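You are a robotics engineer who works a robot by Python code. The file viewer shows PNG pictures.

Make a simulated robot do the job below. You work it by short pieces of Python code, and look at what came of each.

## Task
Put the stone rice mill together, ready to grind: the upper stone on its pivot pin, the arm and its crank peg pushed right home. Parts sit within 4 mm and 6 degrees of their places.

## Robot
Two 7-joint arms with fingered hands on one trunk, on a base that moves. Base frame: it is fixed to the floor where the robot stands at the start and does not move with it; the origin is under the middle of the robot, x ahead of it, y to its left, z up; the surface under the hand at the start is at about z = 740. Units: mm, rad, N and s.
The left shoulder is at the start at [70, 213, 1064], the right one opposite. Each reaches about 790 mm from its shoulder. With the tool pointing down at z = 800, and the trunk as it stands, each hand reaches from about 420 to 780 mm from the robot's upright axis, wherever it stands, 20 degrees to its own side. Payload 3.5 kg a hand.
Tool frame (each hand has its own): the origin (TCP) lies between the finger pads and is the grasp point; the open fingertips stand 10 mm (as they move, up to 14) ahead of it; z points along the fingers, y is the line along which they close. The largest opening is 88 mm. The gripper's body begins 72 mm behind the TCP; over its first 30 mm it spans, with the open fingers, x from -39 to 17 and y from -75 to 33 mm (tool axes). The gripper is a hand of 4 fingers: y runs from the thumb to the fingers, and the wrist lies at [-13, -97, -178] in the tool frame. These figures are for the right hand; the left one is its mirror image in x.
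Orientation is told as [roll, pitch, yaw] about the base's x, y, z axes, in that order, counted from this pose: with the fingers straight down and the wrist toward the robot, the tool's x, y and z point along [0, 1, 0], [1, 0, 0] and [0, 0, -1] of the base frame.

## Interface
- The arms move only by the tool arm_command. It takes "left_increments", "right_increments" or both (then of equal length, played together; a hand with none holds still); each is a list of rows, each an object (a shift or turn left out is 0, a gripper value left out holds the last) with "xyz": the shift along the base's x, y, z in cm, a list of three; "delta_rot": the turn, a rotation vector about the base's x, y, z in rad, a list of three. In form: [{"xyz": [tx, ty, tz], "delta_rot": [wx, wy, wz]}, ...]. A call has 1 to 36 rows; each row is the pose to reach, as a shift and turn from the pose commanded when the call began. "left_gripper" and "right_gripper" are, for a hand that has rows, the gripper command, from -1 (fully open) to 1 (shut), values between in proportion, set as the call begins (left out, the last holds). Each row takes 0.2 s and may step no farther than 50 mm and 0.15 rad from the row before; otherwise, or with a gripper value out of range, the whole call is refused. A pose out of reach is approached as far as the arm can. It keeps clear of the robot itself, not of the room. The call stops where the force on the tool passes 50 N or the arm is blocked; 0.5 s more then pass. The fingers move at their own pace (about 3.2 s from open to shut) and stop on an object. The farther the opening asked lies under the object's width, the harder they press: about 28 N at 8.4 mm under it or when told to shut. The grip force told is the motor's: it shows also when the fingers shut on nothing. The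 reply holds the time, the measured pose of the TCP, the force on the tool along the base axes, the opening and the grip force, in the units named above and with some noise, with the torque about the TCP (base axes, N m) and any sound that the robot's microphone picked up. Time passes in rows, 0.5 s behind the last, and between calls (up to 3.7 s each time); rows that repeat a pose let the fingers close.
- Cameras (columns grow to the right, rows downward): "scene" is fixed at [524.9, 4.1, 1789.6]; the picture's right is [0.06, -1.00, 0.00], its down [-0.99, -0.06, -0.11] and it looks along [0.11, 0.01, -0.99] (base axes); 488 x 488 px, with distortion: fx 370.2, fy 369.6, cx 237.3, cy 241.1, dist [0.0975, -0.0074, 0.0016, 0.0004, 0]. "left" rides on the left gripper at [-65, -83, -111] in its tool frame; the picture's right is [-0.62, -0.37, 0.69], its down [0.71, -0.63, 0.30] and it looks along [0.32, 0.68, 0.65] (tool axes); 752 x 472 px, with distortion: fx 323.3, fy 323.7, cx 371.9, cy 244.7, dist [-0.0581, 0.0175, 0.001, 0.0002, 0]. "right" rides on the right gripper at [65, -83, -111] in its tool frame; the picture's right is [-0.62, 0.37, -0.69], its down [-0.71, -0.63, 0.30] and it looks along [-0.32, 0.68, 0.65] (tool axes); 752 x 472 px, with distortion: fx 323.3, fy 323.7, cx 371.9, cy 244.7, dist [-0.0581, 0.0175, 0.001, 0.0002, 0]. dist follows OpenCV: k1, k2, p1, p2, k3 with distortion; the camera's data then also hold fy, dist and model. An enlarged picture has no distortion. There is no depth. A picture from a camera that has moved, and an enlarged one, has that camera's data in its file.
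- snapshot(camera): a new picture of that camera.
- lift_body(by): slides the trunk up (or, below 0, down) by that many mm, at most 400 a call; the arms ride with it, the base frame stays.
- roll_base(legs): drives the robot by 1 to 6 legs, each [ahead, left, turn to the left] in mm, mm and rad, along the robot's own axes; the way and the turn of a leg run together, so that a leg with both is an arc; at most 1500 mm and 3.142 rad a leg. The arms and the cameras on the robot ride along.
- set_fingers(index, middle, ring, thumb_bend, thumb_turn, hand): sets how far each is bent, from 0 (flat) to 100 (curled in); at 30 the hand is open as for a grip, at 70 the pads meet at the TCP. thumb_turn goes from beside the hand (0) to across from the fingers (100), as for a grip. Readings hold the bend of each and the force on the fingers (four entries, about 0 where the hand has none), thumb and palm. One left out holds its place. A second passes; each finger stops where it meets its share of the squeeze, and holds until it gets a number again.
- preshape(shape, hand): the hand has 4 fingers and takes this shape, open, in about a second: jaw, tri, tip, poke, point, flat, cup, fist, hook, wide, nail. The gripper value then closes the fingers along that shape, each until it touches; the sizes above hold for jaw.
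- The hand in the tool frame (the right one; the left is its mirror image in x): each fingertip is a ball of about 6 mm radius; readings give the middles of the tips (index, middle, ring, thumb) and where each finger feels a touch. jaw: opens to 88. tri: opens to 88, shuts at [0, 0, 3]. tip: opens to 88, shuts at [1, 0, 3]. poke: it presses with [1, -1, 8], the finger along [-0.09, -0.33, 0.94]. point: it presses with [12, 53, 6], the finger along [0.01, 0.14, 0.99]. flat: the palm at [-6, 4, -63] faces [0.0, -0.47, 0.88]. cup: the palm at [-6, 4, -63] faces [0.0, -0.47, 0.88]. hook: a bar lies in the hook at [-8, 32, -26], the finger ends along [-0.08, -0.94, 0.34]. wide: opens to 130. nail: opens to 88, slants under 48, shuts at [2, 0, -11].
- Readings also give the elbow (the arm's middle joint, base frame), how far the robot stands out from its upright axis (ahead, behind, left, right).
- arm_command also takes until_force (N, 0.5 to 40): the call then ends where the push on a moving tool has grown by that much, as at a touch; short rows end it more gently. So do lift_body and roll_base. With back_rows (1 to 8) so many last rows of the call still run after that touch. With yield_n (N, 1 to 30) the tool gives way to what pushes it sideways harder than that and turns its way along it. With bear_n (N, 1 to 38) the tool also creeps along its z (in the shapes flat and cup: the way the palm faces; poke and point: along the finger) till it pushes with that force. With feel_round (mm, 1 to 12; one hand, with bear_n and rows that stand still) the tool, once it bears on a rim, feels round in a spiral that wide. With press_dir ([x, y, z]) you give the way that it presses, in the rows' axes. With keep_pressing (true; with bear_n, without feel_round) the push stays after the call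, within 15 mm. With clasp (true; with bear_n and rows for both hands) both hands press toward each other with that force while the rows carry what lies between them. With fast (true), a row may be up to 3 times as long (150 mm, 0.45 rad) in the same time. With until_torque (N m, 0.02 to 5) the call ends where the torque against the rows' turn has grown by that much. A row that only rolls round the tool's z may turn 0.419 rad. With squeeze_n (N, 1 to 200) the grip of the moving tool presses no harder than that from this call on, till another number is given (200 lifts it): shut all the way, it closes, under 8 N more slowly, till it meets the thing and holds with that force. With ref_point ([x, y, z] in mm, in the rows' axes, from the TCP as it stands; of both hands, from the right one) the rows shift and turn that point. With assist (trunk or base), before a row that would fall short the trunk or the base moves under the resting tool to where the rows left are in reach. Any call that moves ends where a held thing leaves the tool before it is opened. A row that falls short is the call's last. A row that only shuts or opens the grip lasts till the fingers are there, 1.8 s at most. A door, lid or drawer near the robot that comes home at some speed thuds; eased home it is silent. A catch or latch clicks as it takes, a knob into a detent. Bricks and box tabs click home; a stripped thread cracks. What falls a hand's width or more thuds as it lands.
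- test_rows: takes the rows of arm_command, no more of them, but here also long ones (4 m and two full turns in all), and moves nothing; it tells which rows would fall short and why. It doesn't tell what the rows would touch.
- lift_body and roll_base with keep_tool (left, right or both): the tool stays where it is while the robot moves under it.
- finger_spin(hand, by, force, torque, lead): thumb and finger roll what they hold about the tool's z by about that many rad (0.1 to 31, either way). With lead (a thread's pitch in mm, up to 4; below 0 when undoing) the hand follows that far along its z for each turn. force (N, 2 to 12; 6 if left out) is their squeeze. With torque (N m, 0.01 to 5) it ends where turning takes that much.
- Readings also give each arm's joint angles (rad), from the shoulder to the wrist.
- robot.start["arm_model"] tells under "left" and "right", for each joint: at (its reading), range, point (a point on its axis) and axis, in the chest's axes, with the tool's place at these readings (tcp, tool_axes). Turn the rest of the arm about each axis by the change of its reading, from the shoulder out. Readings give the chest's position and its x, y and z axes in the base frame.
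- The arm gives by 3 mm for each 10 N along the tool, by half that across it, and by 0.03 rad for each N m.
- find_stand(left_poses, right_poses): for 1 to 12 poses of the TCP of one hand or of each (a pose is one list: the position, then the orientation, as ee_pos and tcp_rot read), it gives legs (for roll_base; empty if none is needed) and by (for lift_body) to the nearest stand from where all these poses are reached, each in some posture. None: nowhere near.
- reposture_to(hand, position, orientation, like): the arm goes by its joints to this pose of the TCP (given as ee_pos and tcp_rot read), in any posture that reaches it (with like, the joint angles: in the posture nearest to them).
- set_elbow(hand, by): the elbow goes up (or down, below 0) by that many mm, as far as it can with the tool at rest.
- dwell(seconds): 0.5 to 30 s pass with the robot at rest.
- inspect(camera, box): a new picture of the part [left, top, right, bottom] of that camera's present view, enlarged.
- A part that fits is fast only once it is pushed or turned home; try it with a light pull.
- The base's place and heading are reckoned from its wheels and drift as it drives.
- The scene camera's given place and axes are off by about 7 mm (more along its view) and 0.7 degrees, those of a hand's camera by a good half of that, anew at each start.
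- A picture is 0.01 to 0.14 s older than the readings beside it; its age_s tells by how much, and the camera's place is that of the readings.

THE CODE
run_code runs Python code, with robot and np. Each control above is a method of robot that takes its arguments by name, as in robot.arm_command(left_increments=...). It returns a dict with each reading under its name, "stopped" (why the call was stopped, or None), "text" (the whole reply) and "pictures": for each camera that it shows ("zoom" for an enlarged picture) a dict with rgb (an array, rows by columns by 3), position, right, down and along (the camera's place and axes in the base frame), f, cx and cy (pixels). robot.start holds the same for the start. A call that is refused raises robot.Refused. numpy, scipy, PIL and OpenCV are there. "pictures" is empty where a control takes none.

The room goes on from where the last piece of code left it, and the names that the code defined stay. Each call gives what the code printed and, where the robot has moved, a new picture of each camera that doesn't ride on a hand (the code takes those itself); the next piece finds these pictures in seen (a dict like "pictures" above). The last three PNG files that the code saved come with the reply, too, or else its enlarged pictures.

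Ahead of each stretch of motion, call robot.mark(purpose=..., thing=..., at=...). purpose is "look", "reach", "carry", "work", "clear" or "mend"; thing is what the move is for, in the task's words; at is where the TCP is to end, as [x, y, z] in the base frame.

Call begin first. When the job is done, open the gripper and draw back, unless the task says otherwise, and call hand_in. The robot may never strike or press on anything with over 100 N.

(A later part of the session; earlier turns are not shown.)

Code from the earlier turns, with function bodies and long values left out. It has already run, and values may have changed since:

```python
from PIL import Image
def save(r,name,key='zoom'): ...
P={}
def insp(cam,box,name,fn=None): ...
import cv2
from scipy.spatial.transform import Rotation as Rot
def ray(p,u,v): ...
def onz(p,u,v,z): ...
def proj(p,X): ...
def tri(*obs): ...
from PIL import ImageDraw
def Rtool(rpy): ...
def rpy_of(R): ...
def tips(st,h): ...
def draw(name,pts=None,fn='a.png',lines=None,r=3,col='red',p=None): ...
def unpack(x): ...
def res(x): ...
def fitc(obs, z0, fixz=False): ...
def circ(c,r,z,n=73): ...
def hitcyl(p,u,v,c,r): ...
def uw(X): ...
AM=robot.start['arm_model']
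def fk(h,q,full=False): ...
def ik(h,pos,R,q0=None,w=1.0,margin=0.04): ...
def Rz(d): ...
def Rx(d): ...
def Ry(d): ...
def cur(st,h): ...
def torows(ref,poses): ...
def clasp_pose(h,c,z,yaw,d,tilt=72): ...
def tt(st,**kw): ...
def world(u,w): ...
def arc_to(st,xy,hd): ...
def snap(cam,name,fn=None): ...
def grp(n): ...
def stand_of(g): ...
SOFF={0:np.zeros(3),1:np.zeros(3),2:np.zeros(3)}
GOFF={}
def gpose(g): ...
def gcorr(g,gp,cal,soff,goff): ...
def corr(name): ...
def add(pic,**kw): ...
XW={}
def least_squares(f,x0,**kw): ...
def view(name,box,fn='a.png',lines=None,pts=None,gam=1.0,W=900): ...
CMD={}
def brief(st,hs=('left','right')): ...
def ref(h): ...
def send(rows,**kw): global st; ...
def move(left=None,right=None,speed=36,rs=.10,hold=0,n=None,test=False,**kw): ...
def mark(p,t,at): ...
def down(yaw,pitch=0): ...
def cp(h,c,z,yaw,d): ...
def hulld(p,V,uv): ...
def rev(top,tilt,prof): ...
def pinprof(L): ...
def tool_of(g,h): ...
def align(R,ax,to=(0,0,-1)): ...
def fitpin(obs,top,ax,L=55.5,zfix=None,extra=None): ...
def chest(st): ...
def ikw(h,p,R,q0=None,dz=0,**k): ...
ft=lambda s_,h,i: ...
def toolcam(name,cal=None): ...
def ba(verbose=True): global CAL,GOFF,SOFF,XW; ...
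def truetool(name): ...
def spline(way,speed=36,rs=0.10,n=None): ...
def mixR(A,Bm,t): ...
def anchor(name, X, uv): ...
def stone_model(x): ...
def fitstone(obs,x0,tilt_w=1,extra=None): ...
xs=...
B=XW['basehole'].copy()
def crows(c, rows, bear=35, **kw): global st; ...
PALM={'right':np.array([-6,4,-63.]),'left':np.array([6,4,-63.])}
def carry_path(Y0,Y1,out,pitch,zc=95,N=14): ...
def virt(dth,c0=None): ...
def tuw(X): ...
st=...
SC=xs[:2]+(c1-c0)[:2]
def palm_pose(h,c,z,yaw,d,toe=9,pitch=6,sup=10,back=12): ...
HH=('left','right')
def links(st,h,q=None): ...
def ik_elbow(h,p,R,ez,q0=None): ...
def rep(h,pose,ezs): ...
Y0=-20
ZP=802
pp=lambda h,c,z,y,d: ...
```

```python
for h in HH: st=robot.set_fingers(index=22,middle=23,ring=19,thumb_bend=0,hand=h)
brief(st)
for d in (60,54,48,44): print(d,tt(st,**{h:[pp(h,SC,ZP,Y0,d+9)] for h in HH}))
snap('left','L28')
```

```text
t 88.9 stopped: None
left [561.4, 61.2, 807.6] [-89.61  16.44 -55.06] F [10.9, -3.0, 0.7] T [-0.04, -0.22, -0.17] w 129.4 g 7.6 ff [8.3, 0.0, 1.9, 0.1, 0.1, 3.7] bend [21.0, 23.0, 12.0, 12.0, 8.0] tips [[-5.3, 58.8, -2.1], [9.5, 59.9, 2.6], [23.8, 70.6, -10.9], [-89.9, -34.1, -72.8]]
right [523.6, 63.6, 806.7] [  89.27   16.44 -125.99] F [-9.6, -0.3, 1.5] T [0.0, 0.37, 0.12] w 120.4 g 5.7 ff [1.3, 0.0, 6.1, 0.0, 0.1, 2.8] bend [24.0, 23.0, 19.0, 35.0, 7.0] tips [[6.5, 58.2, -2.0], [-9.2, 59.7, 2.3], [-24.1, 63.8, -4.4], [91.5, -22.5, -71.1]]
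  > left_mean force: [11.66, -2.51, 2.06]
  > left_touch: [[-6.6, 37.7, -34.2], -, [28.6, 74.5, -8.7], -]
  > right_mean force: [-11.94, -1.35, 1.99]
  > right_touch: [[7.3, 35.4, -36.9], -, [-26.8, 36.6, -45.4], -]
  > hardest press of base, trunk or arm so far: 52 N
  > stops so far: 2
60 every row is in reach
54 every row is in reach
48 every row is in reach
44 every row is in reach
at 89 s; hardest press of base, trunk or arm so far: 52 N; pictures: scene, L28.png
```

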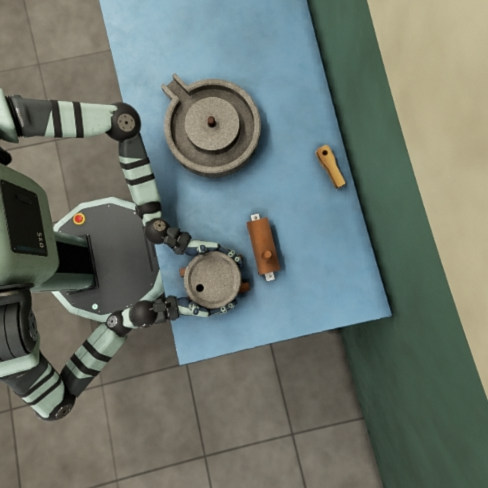

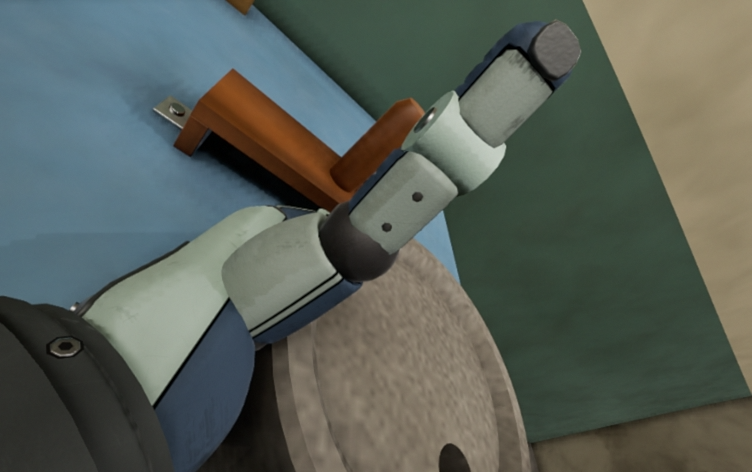

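```python
move(**{h:[pp(h,SC,ZP+2,Y0,55)] for h in HH},speed=4,hold=2,until_force=32)
```

```text
t 90.6 stopped: None
left [560.5, 61.8, 808.0] [-88.58  15.99 -54.66] F [32.3, 1.9, 0.4] T [-0.07, -0.56, -0.64] w 111.6 g 17.4 ff [8.1, 0.0, 3.8, 0.1, 1.2, 22.2] bend [24.0, 23.0, 11.0, 34.0, 3.0] tips [[-7.0, 58.0, -2.2], [9.5, 59.9, 2.6], [24.3, 71.1, -10.4], [-89.1, -10.5, -70.7]]
right [525.2, 62.1, 806.9] [  88.87   16.27 -126.57] F [-35.3, -2.5, -3.3] T [-0.02, 0.39, 0.33] w 116.8 g 18.0 ff [15.3, 0.1, 10.4, 0.1, 0.1, 10.6] bend [19.0, 23.0, 20.0, 33.0, 3.0] tips [[7.8, 61.0, -3.4], [-9.2, 59.7, 2.3], [-26.3, 62.6, -5.1], [90.9, -20.7, -66.1]]
  > left_mean force: [32.69, 2.24, 0.44]
  > left_touch: [[-7.0, 36.7, -36.9], -, [25.7, 30.3, -54.1], [-8.0, -23.5, -71.6]]
  > right_mean force: [-36.14, -2.79, -2.72]
  > right_touch: [[7.8, 36.8, -34.5], -, [-27.1, 35.7, -48.0], -]
  > left joints allow a turn about the tool's z of: [1.222, -3.84]
  > right joints allow a turn about the tool's z of: [0.349, -1.222]
  > hardest press of base, trunk or arm so far: 52 N
  > stops so far: 2
at 91 s; hardest press of base, trunk or arm so far: 52 N; pictures: scene
```

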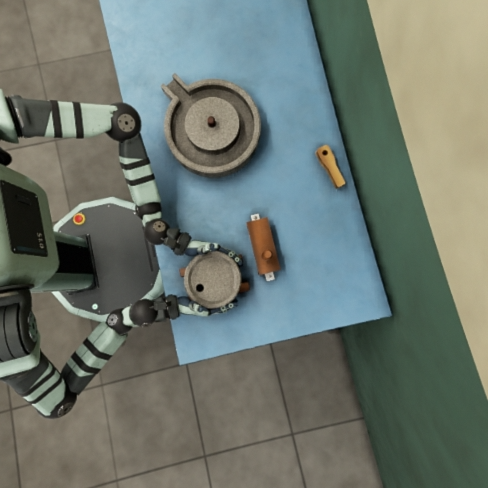

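```python
DS=53.5
mark('carry','upper stone',pp('right',B,ZP+50,30,74)[0])
snap('left','L29','a');snap('right','R29','a')
move(**{h:[pp(h,SC,ZP+20,Y0,DS)] for h in HH},speed=5,hold=3)
snap('left','L30');snap('right','R30')
Image.fromarray(((P['R29']['rgb'].astype(int)+P['R30']['rgb'])//2).astype('uint8')).save('b.png')
```

```text
t 92.6 stopped: None
left [560.9, 61.5, 819.0] [-89.04  16.44 -54.83] F [39.0, 3.5, -11.9] T [-0.29, -0.08, -0.78] w 112.6 g 19.5 ff [5.1, 0.0, 1.1, 0.1, 0.3, 32.4] bend [21.0, 23.0, 8.0, 34.0, 1.0] tips [[-5.7, 61.0, -3.2], [9.5, 59.9, 2.6], [28.0, 75.6, -13.8], [-89.8, -9.1, -71.3]]
right [526.3, 62.0, 820.4] [  88.98   16.56 -126.22] F [-39.0, -5.8, -12.4] T [-0.25, 0.16, 0.62] w 116.5 g 20.5 ff [12.4, 0.1, 13.5, 0.0, 0.1, 15.0] bend [19.0, 23.0, 19.0, 33.0, 3.0] tips [[7.8, 61.0, -3.4], [-9.2, 59.7, 2.3], [-26.8, 63.9, -6.1], [90.9, -20.7, -66.1]]
  > left_mean force: [38.99, 2.98, -11.69]
  > left_touch: [[-7.2, 36.2, -38.3], -, [26.8, 25.7, -57.4], -]
  > right_mean force: [-39.17, -2.95, -13.38]
  > right_touch: [[6.8, 36.0, -35.1], -, [-27.0, 36.4, -49.5], -]
  > left joints allow a turn about the tool's z of: [1.396, -4.014]
  > right joints allow a turn about the tool's z of: [0.349, -1.571]
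  > hardest press of base, trunk or arm so far: 52 N
  > stops so far: 2
at 93 s; hardest press of base, trunk or arm so far: 52 N; pictures: scene, L30.png, R30.png, b.png
```

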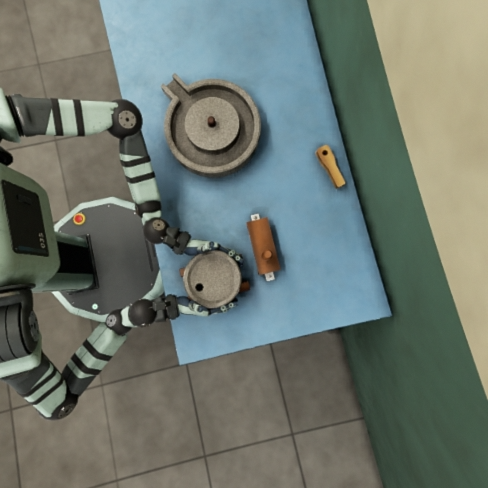

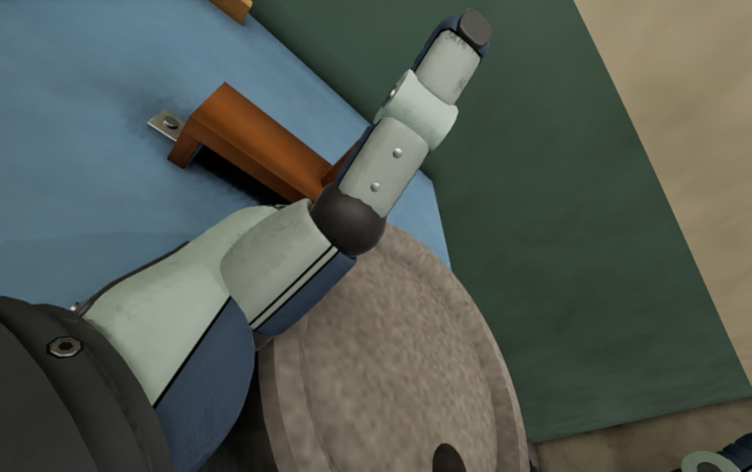

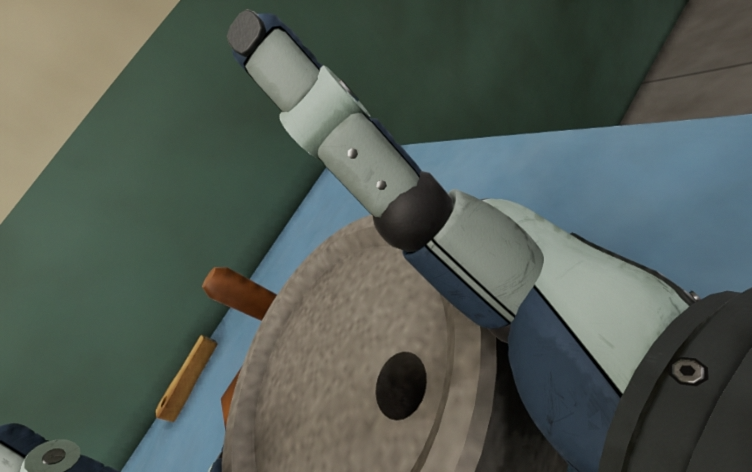

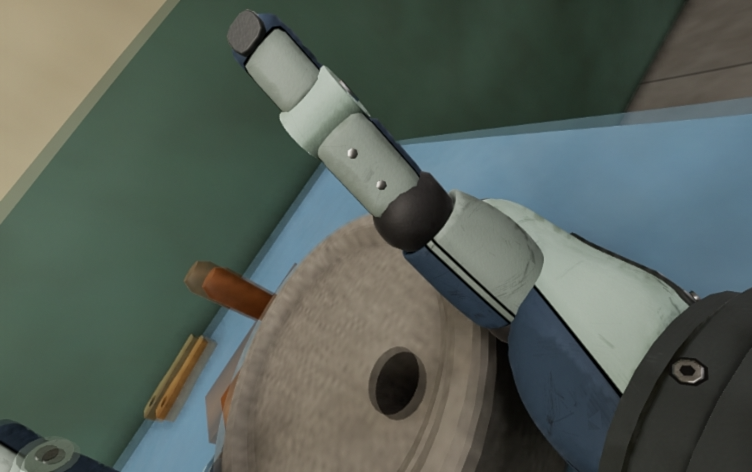

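```python
move(**{h:[pp(h,SC,ZP+48,Y0+5,DS)] for h in HH},speed=7)
snap('left','L31');snap('right','R31')
def darkc(name,box,thr=None):
    g=P[name]['rgb'][box[1]:box[3],box[0]:box[2]].astype(float).mean(2);g=cv2.GaussianBlur(g,(0,0),1)
    thr=thr or np.percentile(g,85)*.6
    n,lab,stt,cen=cv2.connectedComponentsWithStats((g<thr).astype('uint8'));k=1+np.argmax(stt[1:,4]);return cen[k]+box[:2],stt[k,4]
for n in('R29','R30','R31'): print(n,darkc(n,[355,335,450,440]))
Image.fromarray(((P['L30']['rgb'].astype(int)+P['L31']['rgb'])//2).astype('uint8')).save('b.png')
```

```text
t 94.3 stopped: None
left [562.6, 60.6, 847.3] [-88.98  16.5  -49.45] F [40.5, 5.9, -11.8] T [-0.21, -0.04, -0.71] w 107.0 g 21.7 ff [14.8, 0.0, 0.1, 0.0, 0.6, 28.4] bend [21.0, 23.0, 6.0, 34.0, 2.0] tips [[-5.4, 59.6, -2.3], [9.5, 59.9, 2.6], [29.9, 75.7, -16.5], [-88.5, -3.4, -65.9]]
right [527.7, 61.9, 847.8] [  88.87   16.67 -121.52] F [-41.5, -5.3, -13.3] T [-0.34, 0.09, 0.46] w 116.4 g 21.5 ff [14.4, 0.0, 13.2, 0.0, 0.1, 15.2] bend [19.0, 23.0, 18.0, 33.0, 3.0] tips [[9.2, 60.9, -3.7], [-9.2, 59.7, 2.3], [-26.8, 63.9, -6.1], [90.9, -20.7, -66.1]]
  > left_touch: [[-7.0, 35.9, -36.2], -, -, [-5.6, -21.9, -72.1]]
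  > right_touch: [[7.2, 36.9, -35.2], -, [-27.5, 35.8, -48.6], -]
  > left joints allow a turn about the tool's z of: [1.92, -4.014]
  > right joints allow a turn about the tool's z of: [0.349, -1.745]
  > hardest press of base, trunk or arm so far: 52 N
  > stops so far: 2
R29 (array([393.48, 380.6 ]), np.int32(2683))
R30 (array([401.02, 385.81]), np.int32(2733))
R31 (array([401.57, 385.74]), np.int32(2738))
at 94 s; hardest press of base, trunk or arm so far: 52 N; pictures: scene, L31.png, R31.png, b.png
```

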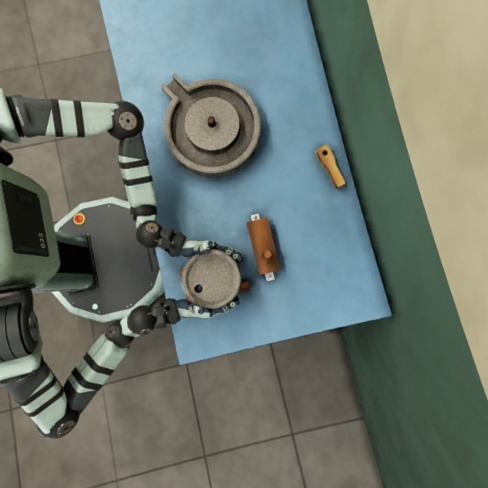

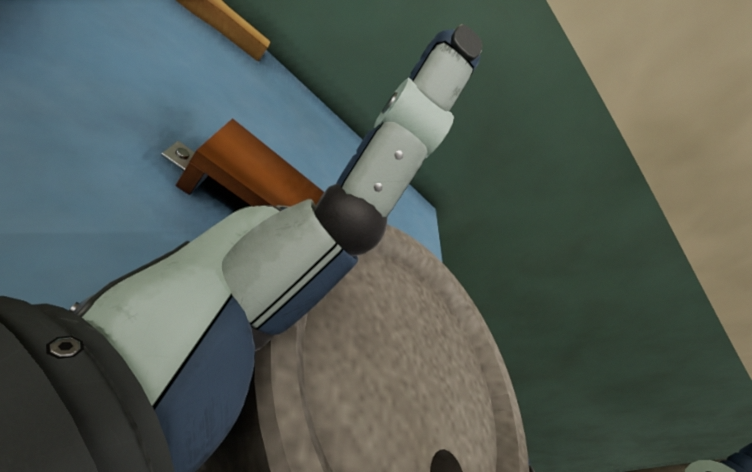

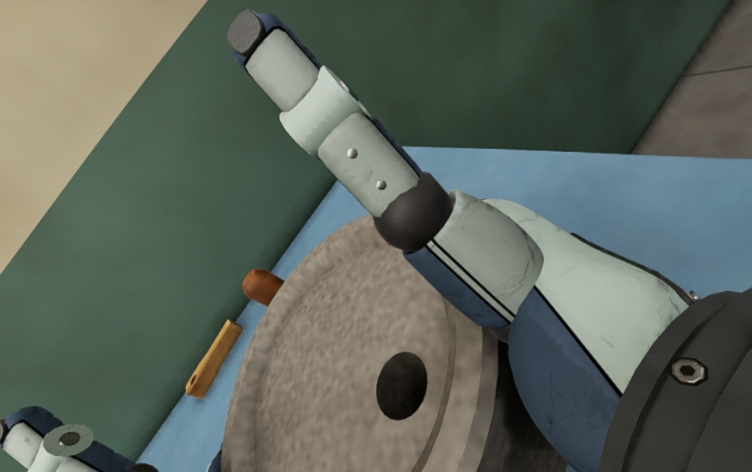

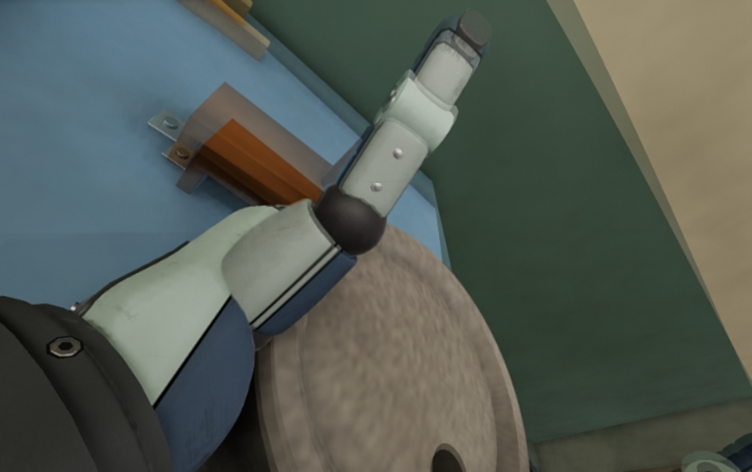

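```python
insp('right',[210,200,540,472],'r31_st');insp('left',[220,200,550,472],'l31_st');insp('scene',[165,233,257,325],'s_31')
```

```text
r31_st (472, 752, 3) 544.2 370.6 76.5
l31_st (472, 752, 3) 543.5 352.8 76.5
s_31 (488, 488, 3) 1970.4 383.2 43.3
at 94 s; hardest press of base, trunk or arm so far: 52 N; pictures: r31_st.png, l31_st.png, s_31.png
```

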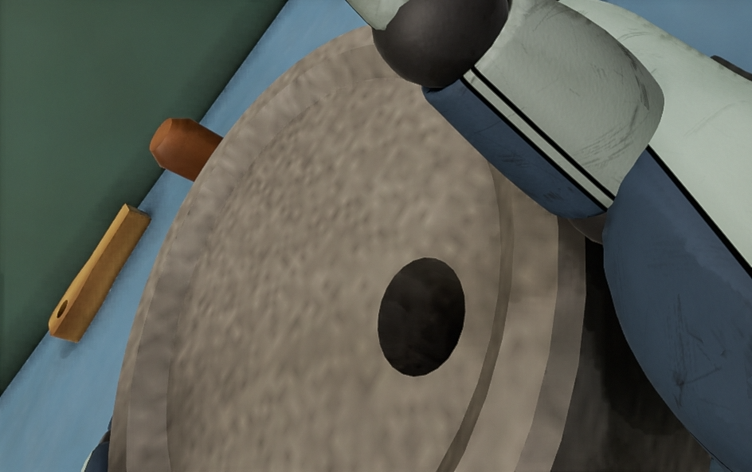

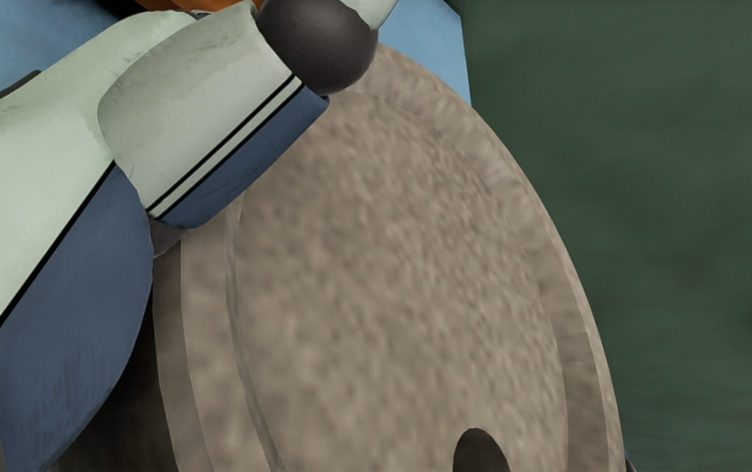

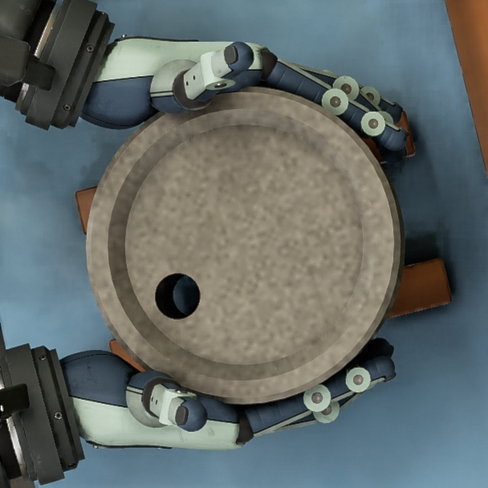

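```python
def fitstone2(obs,x0,extra=None,free=()):
    # obs: {pic:{'sil':[..], ring index:[..]}}; each camera may shift a little
    cps={n:corr(n) for n in obs};ns=list(obs)
    def f(x):
        Ls,Rm=stone_model(x);V=np.vstack(Ls);r=[]
        for i,n in enumerate(ns):
            p=dict(cps[n]);o=x[5+3*i:8+3*i];p['position']=p['position']+o;r.append(o/1.2)
            for k,uv in obs[n].items(): r.append(hulld(p,V if k=='sil' else Ls[k],np.array(uv,float))/1.2)
        return np.concatenate(r)
    s=least_squares(f,np.r_[x0[:5],np.zeros(3*len(ns))]);print('rms',np.sqrt(np.mean(s.fun**2)).round(2),s.x);return s.x[:5]
OBR={'sil':[(360,29),(290,69),(221,140),(178,213),(140,300),(113,410)],2:[(586,260),(580,360),(562,440)],1:[(557,230),(555,310),(533,420)],0:[(513,230),(504,330),(474,430)]}
OBL={'sil':[(400,53),(471,106),(540,200),(590,310),(622,430)],2:[(153,300),(160,385),(176,460)],1:[(181,250),(187,360),(208,450)],0:[(226,240),(235,340),(262,440)]}
x31=fitstone2({'r31_st':OBR,'l31_st':OBL,'s_31':{'sil':[(86,240),(404,245),(245,87),(245,404)]}},np.r_[SC,860,0,0])
view('r31_st',[0,0,752,472],lines=stone_model(x31)[0][:3]);view('l31_st',[0,0,752,472],lines=stone_model(x31)[0][:3],fn='b.png')
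```

```text
rms 0.63 [544.22  82.07 860.79  -1.55   0.06  -0.97   0.1    0.03   0.56  -0.49  -0.12   0.41   0.38   0.09]
at 94 s; hardest press of base, trunk or arm so far: 52 N; pictures: a.png, b.png
```

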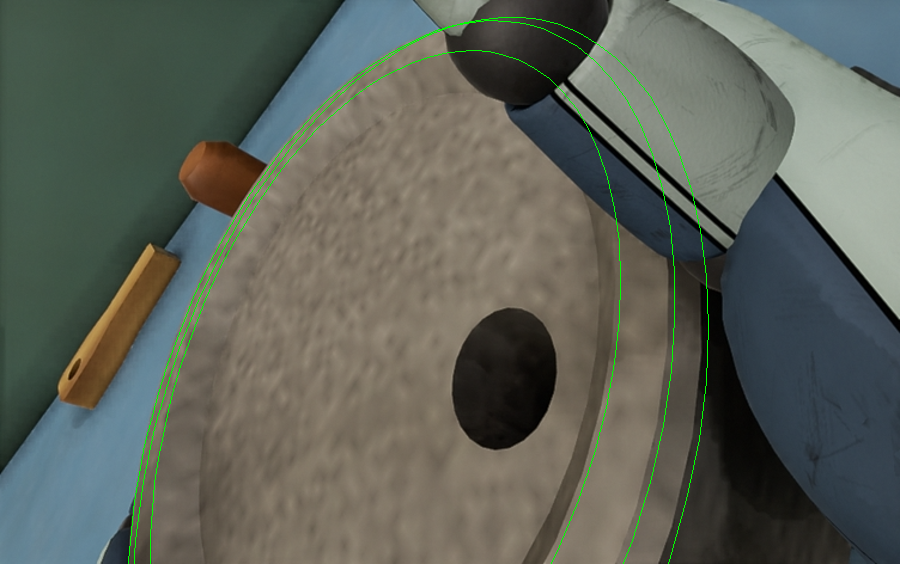

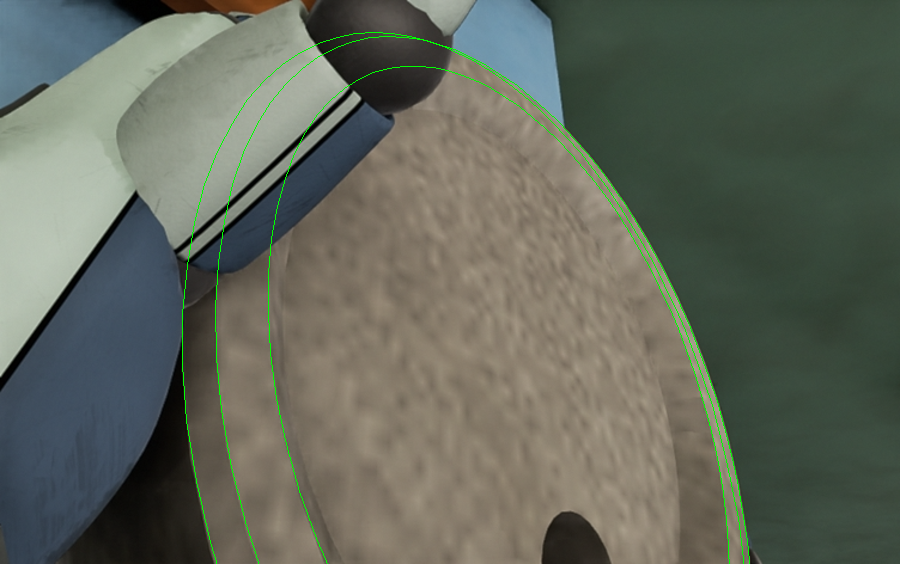

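```python
def rigid(c,sh,Rm,inw=0):
    a=ref('left');b=ref('right');out={}
    lat=(a[0]+a[1]@PALM['left'])-(b[0]+b[1]@PALM['right']);lat/=np.linalg.norm(lat)
    for h,(p,R),s in(('left',a,-1),('right',b,1)): out[h]=[(c+np.array(sh)+Rm@(p+s*inw*lat-c),Rm@R)]
    return out
c=x31[:3]+stone_model(x31)[1]@[0,0,-30]
move(**rigid(c,[0,0,57],Rz(12)@Rx(1.5),inw=-2),speed=11,rs=.05)
print(darkc(snap('right','R32') and 'R32',[355,335,450,440]))
if not st['stopped'] and st['left_wrist_force'][2]+st['right_wrist_force'][2]<-21:
    x_,y_,h_=st['robot x, y, heading'];RB=np.array([x_,y_,0]);dth=31
    nb=B*[1,1,0]-Rz(dth)@(c*[1,1,0]-RB);leg=arc_to(st,nb[:2],np.degrees(h_)+dth);print(tuw(nb),leg)
    st32=st;ref32={h:ref(h) for h in HH}
    st=robot.roll_base(legs=[leg]);CMD['left']=CMD['right']=None;brief(st);print(st['robot x, y, heading'])
    for n in P: stand_of(grp(n))
    CURSTAND=3;SOFF[3]=np.zeros(3)
    snap('left','L33');snap('right','R33');insp('scene',[150,60,280,190],'s_33')
    print(darkc('R33',[355,335,450,440]))
```

```text
t 96.2 stopped: None
left [563.7, 65.5, 904.4] [-87.49  17.65 -37.87] F [37.5, 15.3, -12.0] T [-0.23, -0.18, -0.96] w 118.4 g 20.6 ff [4.0, 0.1, 1.0, 0.0, 0.1, 35.4] bend [22.0, 23.0, 2.0, 33.0, 0.0] tips [[-5.6, 60.0, -3.2], [9.5, 59.9, 2.6], [32.4, 80.7, -19.5], [-90.9, -18.9, -68.4]]
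right [531.5, 56.0, 902.4] [  87.78   18.11 -109.66] F [-37.8, -16.5, -13.0] T [-0.27, 0.0, 0.86] w 116.4 g 21.9 ff [11.6, 0.0, 10.8, 0.1, 0.0, 20.0] bend [19.0, 23.0, 19.0, 33.0, 3.0] tips [[9.2, 60.9, -3.7], [-9.2, 59.7, 2.3], [-27.4, 63.5, -5.8], [90.9, -20.7, -66.1]]
  > left_touch: [[-5.9, 36.7, -39.0], -, [27.3, 24.2, -60.2], -]
  > right_touch: [[8.0, 35.6, -36.3], -, [-27.1, 34.6, -49.1], -]
  > left joints allow a turn about the tool's z of: [0.349, -0.698]
  > right joints allow a turn about the tool's z of: [0.175, -1.396]
  > hardest press of base, trunk or arm so far: 52 N
  > stops so far: 2
(array([402.12, 384.27]), np.int32(2760))
[ 565.22 -254.9 ] [93.04227444389784, 136.66010549479984, 0.5410520681182421]
t 99.7 stopped: stopped in leg 1: the robot was blocked (no touch is felt but through what it carries); the commanded pose is now the measured one
left [950.7, 118.0, 904.1] [-87.49  17.59 -10.31] F [26.1, 30.5, -12.4] T [-0.14, -0.29, -0.91] w 118.4 g 20.5 ff [4.4, 0.2, 1.0, 0.0, 0.0, 35.5] bend [22.0, 23.0, 2.0, 33.0, 0.0] tips [[-5.6, 60.5, -2.8], [9.5, 59.9, 2.6], [32.4, 80.7, -19.5], [-90.9, -18.9, -68.4]]
right [926.8, 92.8, 902.1] [ 87.78  18.05 -82.16] F [-26.4, -30.9, -13.0] T [-0.26, -0.09, 0.82] w 116.2 g 21.4 ff [11.7, 0.0, 11.3, 0.0, 0.0, 19.8] bend [19.0, 23.0, 19.0, 33.0, 3.0] tips [[9.2, 60.9, -3.7], [-9.2, 59.7, 2.3], [-27.4, 63.5, -5.8], [90.9, -20.7, -66.1]]
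  > left_touch: [[-6.2, 36.7, -39.1], -, [27.2, 23.8, -60.3], -]
  > right_touch: [[8.2, 36.3, -35.4], -, [-27.1, 35.4, -49.4], -]
  > hardest press of base, trunk or arm so far: 52 N
  > stops so far: 3
  > stopped in leg 1: the robot was blocked (no touch is felt but through what it carries); the commanded pose is now the measured one
[725.9, 585.4, -0.755]
s_33 (488, 488, 3) 1396.8 327.2 675.3
(array([402.26, 384.92]), np.int32(2754))
at 100 s; hardest press of base, trunk or arm so far: 52 N; pictures: scene, L33.png, R33.png, s_33.png
```

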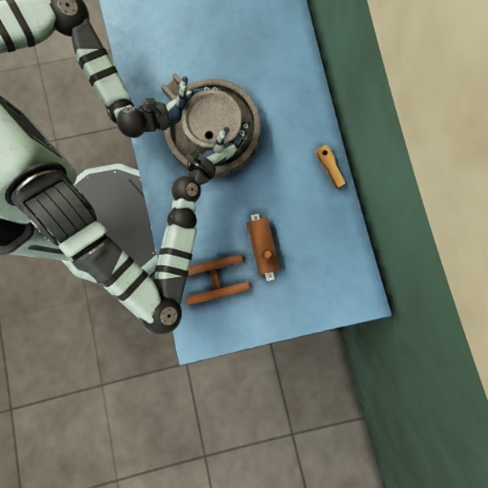

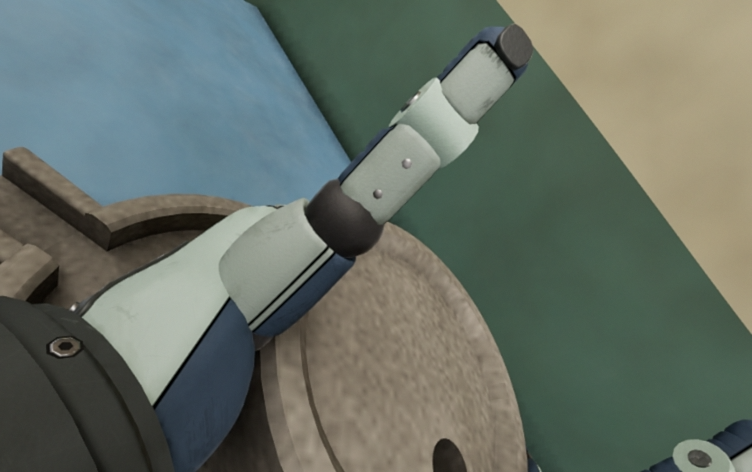

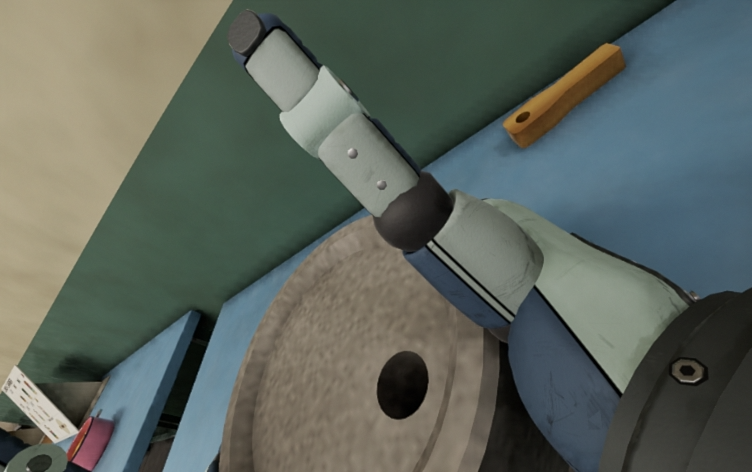

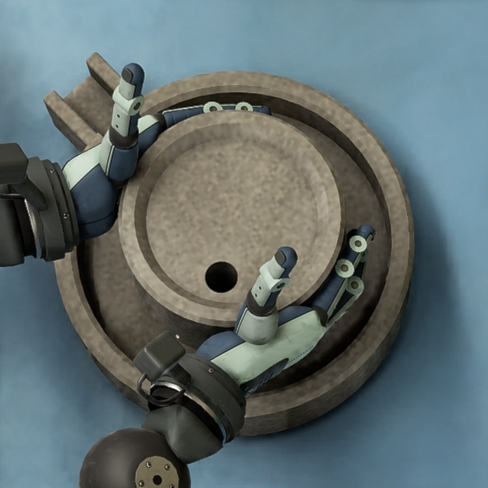

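```python
def cmdpos():
    z=[{'xyz':[0,0,0],'delta_rot':[0,0,0]}]
    t=robot.test_rows(left_increments=z,right_increments=z)['text'];out={}
    for l in t.split('\n'):
        if 'fingertips' in l:
            h=l.split()[0];T_=np.array(eval(l.split(': ')[1]));out[h]=T_-tips(st,h)
    return out
print(cmdpos());print(st['text'])
insp('right',[490,30,640,160],'r33_arm');insp('left',[0,130,260,310],'l33_sp');insp('scene',[165,75,260,170],'s_33b')
```

```text
{'left': array([[-13.6 ,  -8.88,   7.73],
       [-14.63,  -9.15,   8.16],
       [-15.76, -10.5 ,   7.33],
       [-13.39,  -7.47,   7.77]]), 'right': array([[ 9.22, 14.88,  8.89],
       [ 8.93, 14.32,  9.22],
       [ 8.91, 15.61,  8.39],
       [ 6.88, 13.89,  7.69]])}
time_s: 99.7
left_ee_pos: [950.7, 118.0, 904.1]
left_tcp_rot: [-1.527, 0.307, -0.18]
left_wrist_force: [26.1, 30.5, -12.4]
left_torque: [-0.14, -0.29, -0.91]
left_gripper_width: 118.4
left_grasp_force: 20.5
left_shape: fingers
left_bend: [22.0, 23.0, 2.0, 33.0, 0.0]
left_finger forces: [4.4, 0.2, 1.0, 0.0, 0.0, 35.5]
left_fingertips: [[-5.6, 60.5, -2.8], [9.5, 59.9, 2.6], [32.4, 80.7, -19.5], [-90.9, -18.9, -68.4]]
left_touch: [[-6.2, 36.7, -39.1], -, [27.2, 23.8, -60.3], -]
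left_joint angles: [1.349, -0.052, 1.079, 1.773, -1.04, 1.4, -0.421]
left_elbow: [1101.5, 465.7, 990.3]
right_ee_pos: [926.8, 92.8, 902.1]
right_tcp_rot: [1.532, 0.315, -1.434]
right_wrist_force: [-26.4, -30.9, -13.0]
right_torque: [-0.26, -0.09, 0.82]
right_gripper_width: 116.2
right_grasp_force: 21.4
right_shape: fingers
right_bend: [19.0, 23.0, 19.0, 33.0, 3.0]
right_finger forces: [11.7, 0.0, 11.3, 0.0, 0.0, 19.8]
right_fingertips: [[9.2, 60.9, -3.7], [-9.2, 59.7, 2.3], [-27.4, 63.5, -5.8], [90.9, -20.7, -66.1]]
right_touch: [[8.2, 36.3, -35.4], -, [-27.1, 35.4, -49.4], -]
right_joint angles: [2.857, 1.969, -0.15, 2.377, -0.112, 0.529, -0.33]
right_elbow: [440.7, 184.1, 945.0]
trunk travel left (down, up): [-629.0, 211.0]
robot x, y, heading: [725.9, 585.4, -0.755]
stands out: [540.0, 265.0, 271.0, 563.0]
chest position: [728.1, 576.9, 1066.4]
chest axes: [[0.7294, -0.684, -0.0052], [0.6841, 0.7294, 0.0029], [0.0018, -0.0057, 1.0]]
hardest press of base, trunk or arm so far: 52 N
stops so far: 3
stopped in leg 1: the robot was blocked (no touch is felt but through what it carries); the commanded pose is now the measured one
r33_arm (472, 752, 3) 1092.9 -300.8 761.1
l33_sp (472, 752, 3) 806.8 1004.8 301.9
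s_33b (488, 488, 3) 1912.3 371.1 849.2
at 100 s; hardest press of base, trunk or arm so far: 52 N; pictures: scene, r33_arm.png, l33_sp.png, s_33b.png
```

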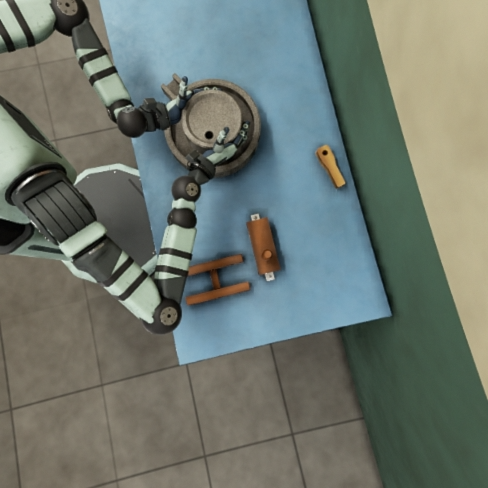

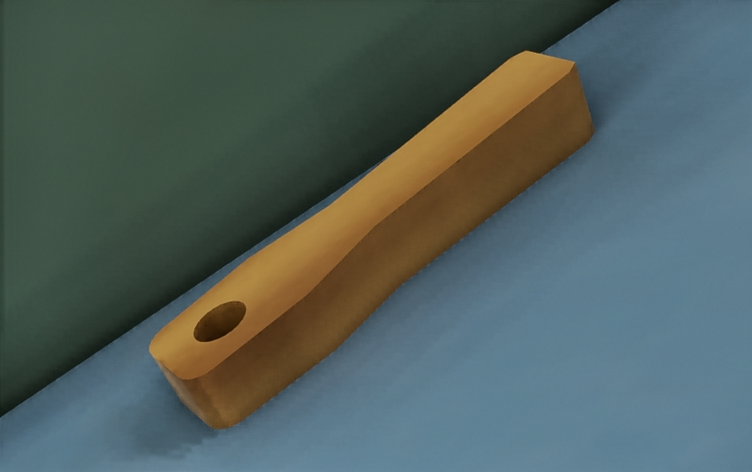

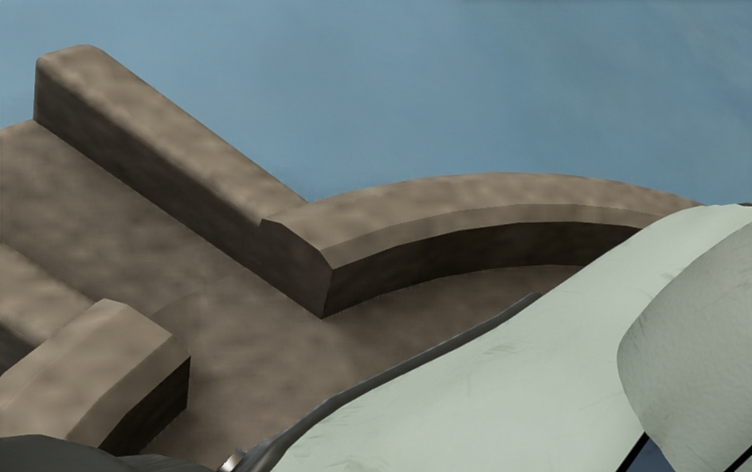

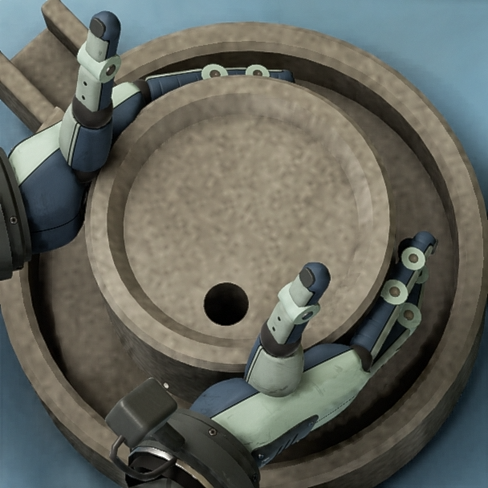

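```python
def crop(name,box,fn,W=800,gam=.7,step=10):
    im=np.asarray(P[name]['rgb']).astype(float)/255
    im=Image.fromarray((im**gam*255).astype('uint8')).crop(box);s=W/(box[2]-box[0])
    im=im.resize((W,int((box[3]-box[1])*s)),Image.BICUBIC);d=ImageDraw.Draw(im)
    for u in range((box[0]//step+1)*step,box[2],step): d.line([((u+.5-box[0])*s,0),((u+.5-box[0])*s,8)],fill='red');d.text(((u+.5-box[0])*s+2,8),str(u),fill='red')
    for v in range((box[1]//step+1)*step,box[3],step): d.line([(0,(v+.5-box[1])*s),(8,(v+.5-box[1])*s)],fill='red');d.text((10,(v+.5-box[1])*s-5),str(v),fill='red')
    im.save(fn)
crop('s_pin15',[30,40,160,150],'a.png',W=780);crop('r1_base',[330,70,420,150],'b.png',W=720);crop('s_base',[85,85,175,175],'c.png',W=720)
```

```text
at 100 s; hardest press of base, trunk or arm so far: 52 N; pictures: a.png, b.png, c.png
```

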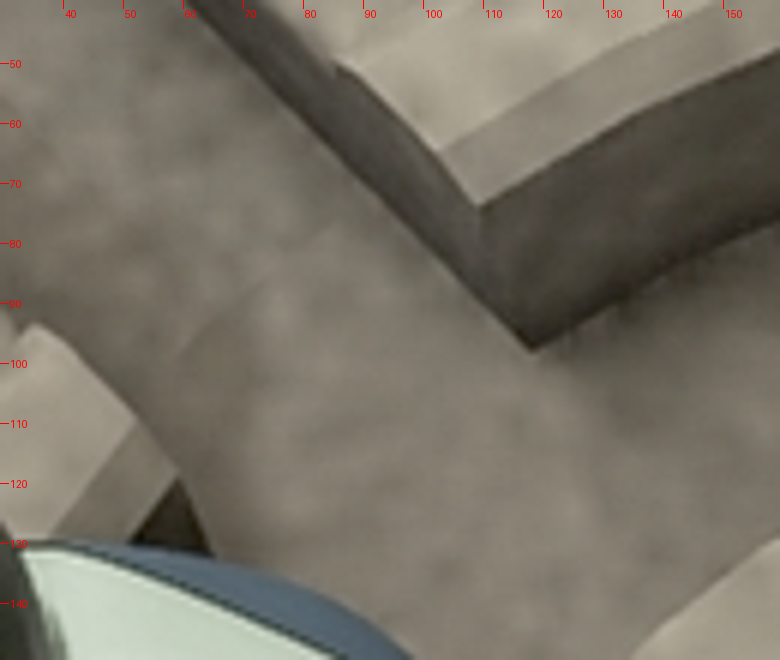

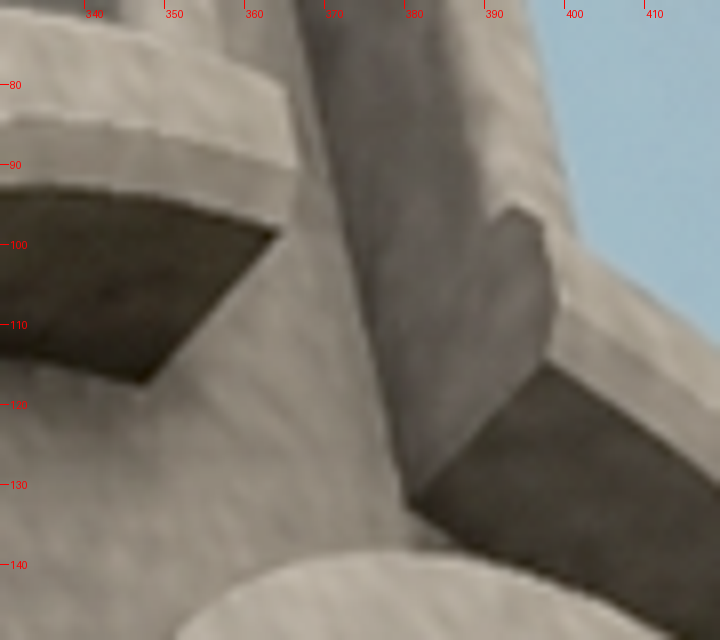

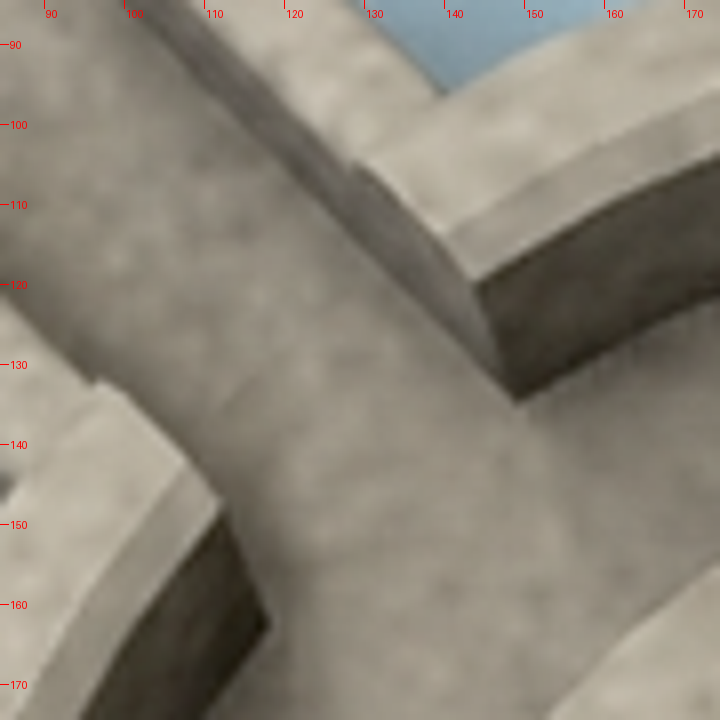

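```python
add('s_pin15',spA=(109.2,73.8),spB=(118.3,98.3),spC=(59.2,119),spD=(85.3,50))
add('r1_base',spA=(397.8,114.3),spB=(380,132.3),spC=(365.3,98.3),spD=(393.5,95.2))
add('l33_sp',spA=(332.5,269),spB=(322.5,318),spC=(191,356),spD=(263,218.5))
add('r33_arm',armhole=(220,321.5),armE1=(575,62),armE2=(526,51))
keep=dict(GOFF)
ba()
B=XW['basehole'].copy();print(GOFF['l33'],GOFF['r33'])
insp('right',[210,200,540,472],'r33_st');insp('left',[220,200,550,472],'l33_st')
def snap_edges(name,pts,ring,rad=7):
    g=cv2.GaussianBlur(P[name]['rgb'].astype(float),(0,0),1.0);q=proj(corr(name),ring);out=[]
    from scipy.ndimage import map_coordinates
    for uv in pts:
        uv=np.array(uv,float);i=np.argmin(np.linalg.norm(q[:-1]-uv,axis=1));t=q[(i+1)%(len(q)-1)]-q[i-1 if i else -2];t/=np.linalg.norm(t);nn=np.array([-t[1],t[0]])
        s_=np.arange(-rad,rad+.01,.25);pr=0
        for k in range(-5,6): X=uv+k*t+s_[:,None]*nn;pr=pr+np.array([map_coordinates(g[:,:,c],[X[:,1],X[:,0]],order=1,mode='nearest') for c in range(3)])
        e=np.linalg.norm(np.gradient(pr,axis=1),axis=0);out.append(uv+s_[np.argmax(e)]*nn)
    return np.array(out)
x0=np.r_[(cur(st,'left')[0]+cur(st,'right')[0])/2+[-10,10,14],0,0]
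x33=fitstone2({'r33_st':OBR,'l33_st':OBL},x0)
def refine(name,OB,x,rad=7):
    Ls=stone_model(x)[0];return {k:snap_edges(name,uv,Ls[1 if k=='sil' else k],rad) for k,uv in OB.items() if k!=0}
oR=refine('r33_st',OBR,x33);oL=refine('l33_st',OBL,x33,10)
x33=fitstone2({'r33_st':oR,'l33_st':oL},x33);print(x33[:3]-B)
oS={2:snap_edges('s_33b',[(85,230),(391,222),(240,78),(210,365),(125,325),(350,120),(370,298),(170,94)],stone_model(x33)[0][2],4)};print(oS)
x33b=fitstone2({'r33_st':oR,'l33_st':oL,'s_33b':oS},x33);print(x33b[:3]-B)
print(fitc([('s_33b',[tuple(u) for u in oS[2]])],x33[2]-3,True))
view('s_33b',[60,50,430,420],lines=stone_model(x33)[0][:3],W=740)
```

```text
cost 38.189973968815195 {'s': array([-4.51,  1.19, -7.65,  0.26, -0.98, -0.27]), 'l': array([-4.16, -5.62, -1.68,  0.03,  0.25, -0.34]), 'r': array([ 0.17, -2.33,  0.  ,  0.3 , -0.07, -0.17])} {3: array([0., 0., 0.]), 0: array([11.62, -4.29,  2.04]), 1: array([8.81, 0.51, 1.95]), 2: array([-10.95,  -2.97,  -0.93])}
basehole [960.62 130.15 807.72] 0.5
pintop [668.35 -35.9  832.94] 1.3
pegtop [611.49 -55.87 855.52] 1.1
rFR [720.63 -49.47 777.66] 2.6
rFL [700.93   7.18 777.55] 1.0
rNL [559.01 -42.29 777.52] 1.3
rNR [578.57 -98.92 777.56] 1.1
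screw [557.8  -74.2  741.22] 0.7
tabNL [544.62 -66.54 739.99] 1.5
tabNR [552.51 -88.51 740.17] 1.8
tabFL [727.47  -3.02 739.89] 1.3
armhole [ 924.77 -194.96  761.88] 0.5
armE1 [ 829.57 -240.87  761.85] 2.0
armE2 [ 839.81 -258.1   761.83] 0.6
feed [498.17 105.26 814.67] 0.4
bat1 [542.34 175.79 757.25] 0.3
bat2 [467.12 149.56 754.  ] 0.3
bat3 [445.42 142.12 755.81] 0.1
bat4 [601.36   6.54 758.26] 1.1
bat5 [580.05  -1.3  758.74] 2.0
tabFR [735.19 -25.17 739.79] 1.1
screwF [722.2  -16.83 743.91] 1.5
spA [1050.01  208.02  794.71] 0.3
spB [1048.26  206.28  774.89] 0.8
spC [1025.18  229.05  795.13] 0.3
spD [1060.9   220.76  794.99] 0.2
[ 0.04  0.14  0.12 -0.    0.   -0.  ] [-0.16  0.08 -0.08  0.   -0.    0.  ]
r33_st (472, 752, 3) 544.2 370.6 76.5
l33_st (472, 752, 3) 543.5 352.8 76.5
rms 0.91 [926.13 119.18 917.03  -0.13   0.19  -2.05   1.38   0.79   2.05  -1.38  -0.79]
rms 2.79 [925.87 117.87 915.16  -0.94  -2.05  -4.64   1.42   1.42   4.64  -1.42  -1.42]
[-34.76 -12.29 107.43]
{2: array([[ 84.5 , 229.99],
       [389.5 , 221.98],
       [239.99,  74.5 ],
       [209.3 , 368.94],
       [125.19, 324.84],
       [348.77, 121.25],
       [372.78, 299.69],
       [168.66,  91.6 ]])}
rms 2.53 [926.44 118.22 914.79  -0.83  -1.88  -3.86   1.71   0.82   5.1   -1.21  -1.93  -1.24  -0.5    1.11]
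[-34.19 -11.93 107.07]
(array([927.54, 118.54,  74.67, 912.16]), np.float64(1.64))
at 100 s; hardest press of base, trunk or arm so far: 52 N; pictures: r33_st.png, l33_st.png, a.png
```

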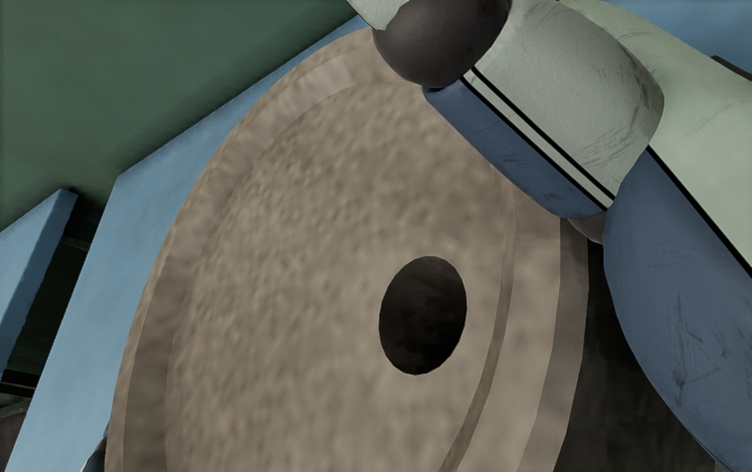

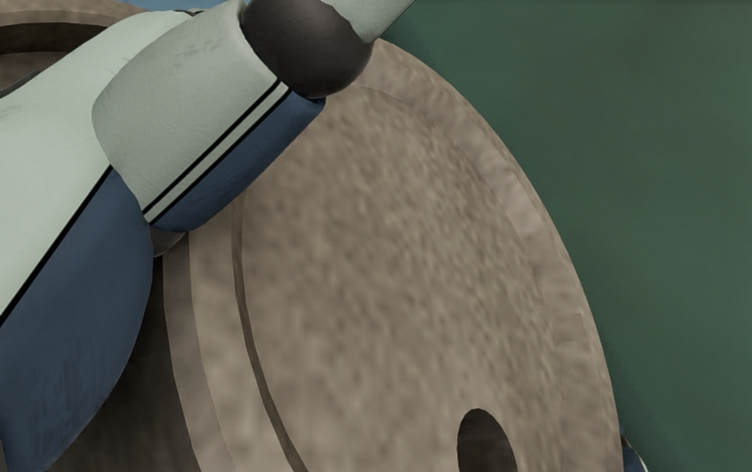

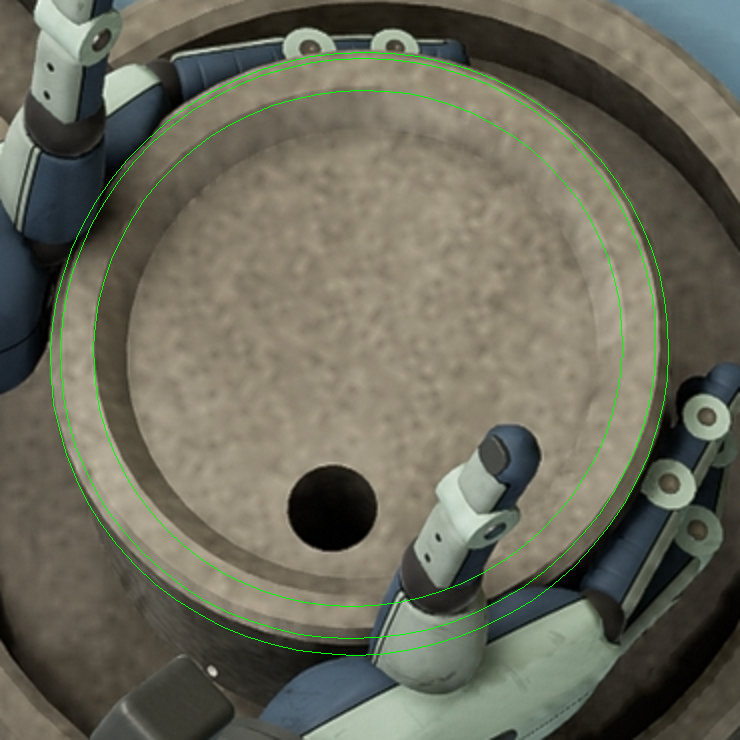

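```python
OBL={'sil':[(385,41),(440,73),(520,165),(590,310),(620,425)],2:[(163,280),(172,370),(190,455)],1:[(189,250),(197,350),(222,450)],0:[(232,230),(240,320),(272,425)]}
OBR={'sil':[(360,29),(290,69),(221,140),(178,213),(138,300),(111,410)],2:[(588,260),(582,360),(565,440)],1:[(560,230),(557,310),(536,420)],0:[(515,230),(506,330),(477,430)]}
oR=refine('r33_st',OBR,x33,4);oL=refine('l33_st',OBL,x33,4)
x33=fitstone2({'r33_st':oR,'l33_st':oL},x33);print(x33[:3]-B)
Ls,_=stone_model(x33)
oS={2:snap_edges('s_33b',[(85,230),(240,74),(210,374),(160,358),(348,121),(170,91),(110,313)],Ls[2],2.5),1:snap_edges('s_33b',[(389,222),(373,299)],Ls[1],2),0:snap_edges('s_33b',[(107,222),(143,312),(225,350)],Ls[0],2)};print(oS)
x33b=fitstone2({'r33_st':oR,'l33_st':oL,'s_33b':oS},x33);print(x33b[:3]-B)
view('s_33b',[60,50,430,420],lines=stone_model(x33b)[0],W=740)
```

```text
rms 0.5 [927.27 118.12 916.83   0.08   0.14  -0.6    0.35   0.42   0.6   -0.35  -0.42]
[-33.36 -12.03 109.11]
{2: array([[ 84.5 , 230.03],
       [240.  ,  74.5 ],
       [210.45, 371.54],
       [160.75, 356.7 ],
       [348.35, 120.64],
       [169.88,  90.78],
       [111.92, 311.4 ]]), 1: array([[389.5 , 222.01],
       [373.  , 299.  ]]), 0: array([[106.5 , 221.98],
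       [144.42, 310.59],
       [225.19, 348.01]])}
rms 1.15 [926.53 117.7  917.45   0.34   0.08  -1.34   0.17   1.04   0.09  -1.13  -0.14   1.26   0.97  -0.9 ]
[-34.09 -12.45 109.73]
at 100 s; hardest press of base, trunk or arm so far: 52 N; pictures: a.png
```

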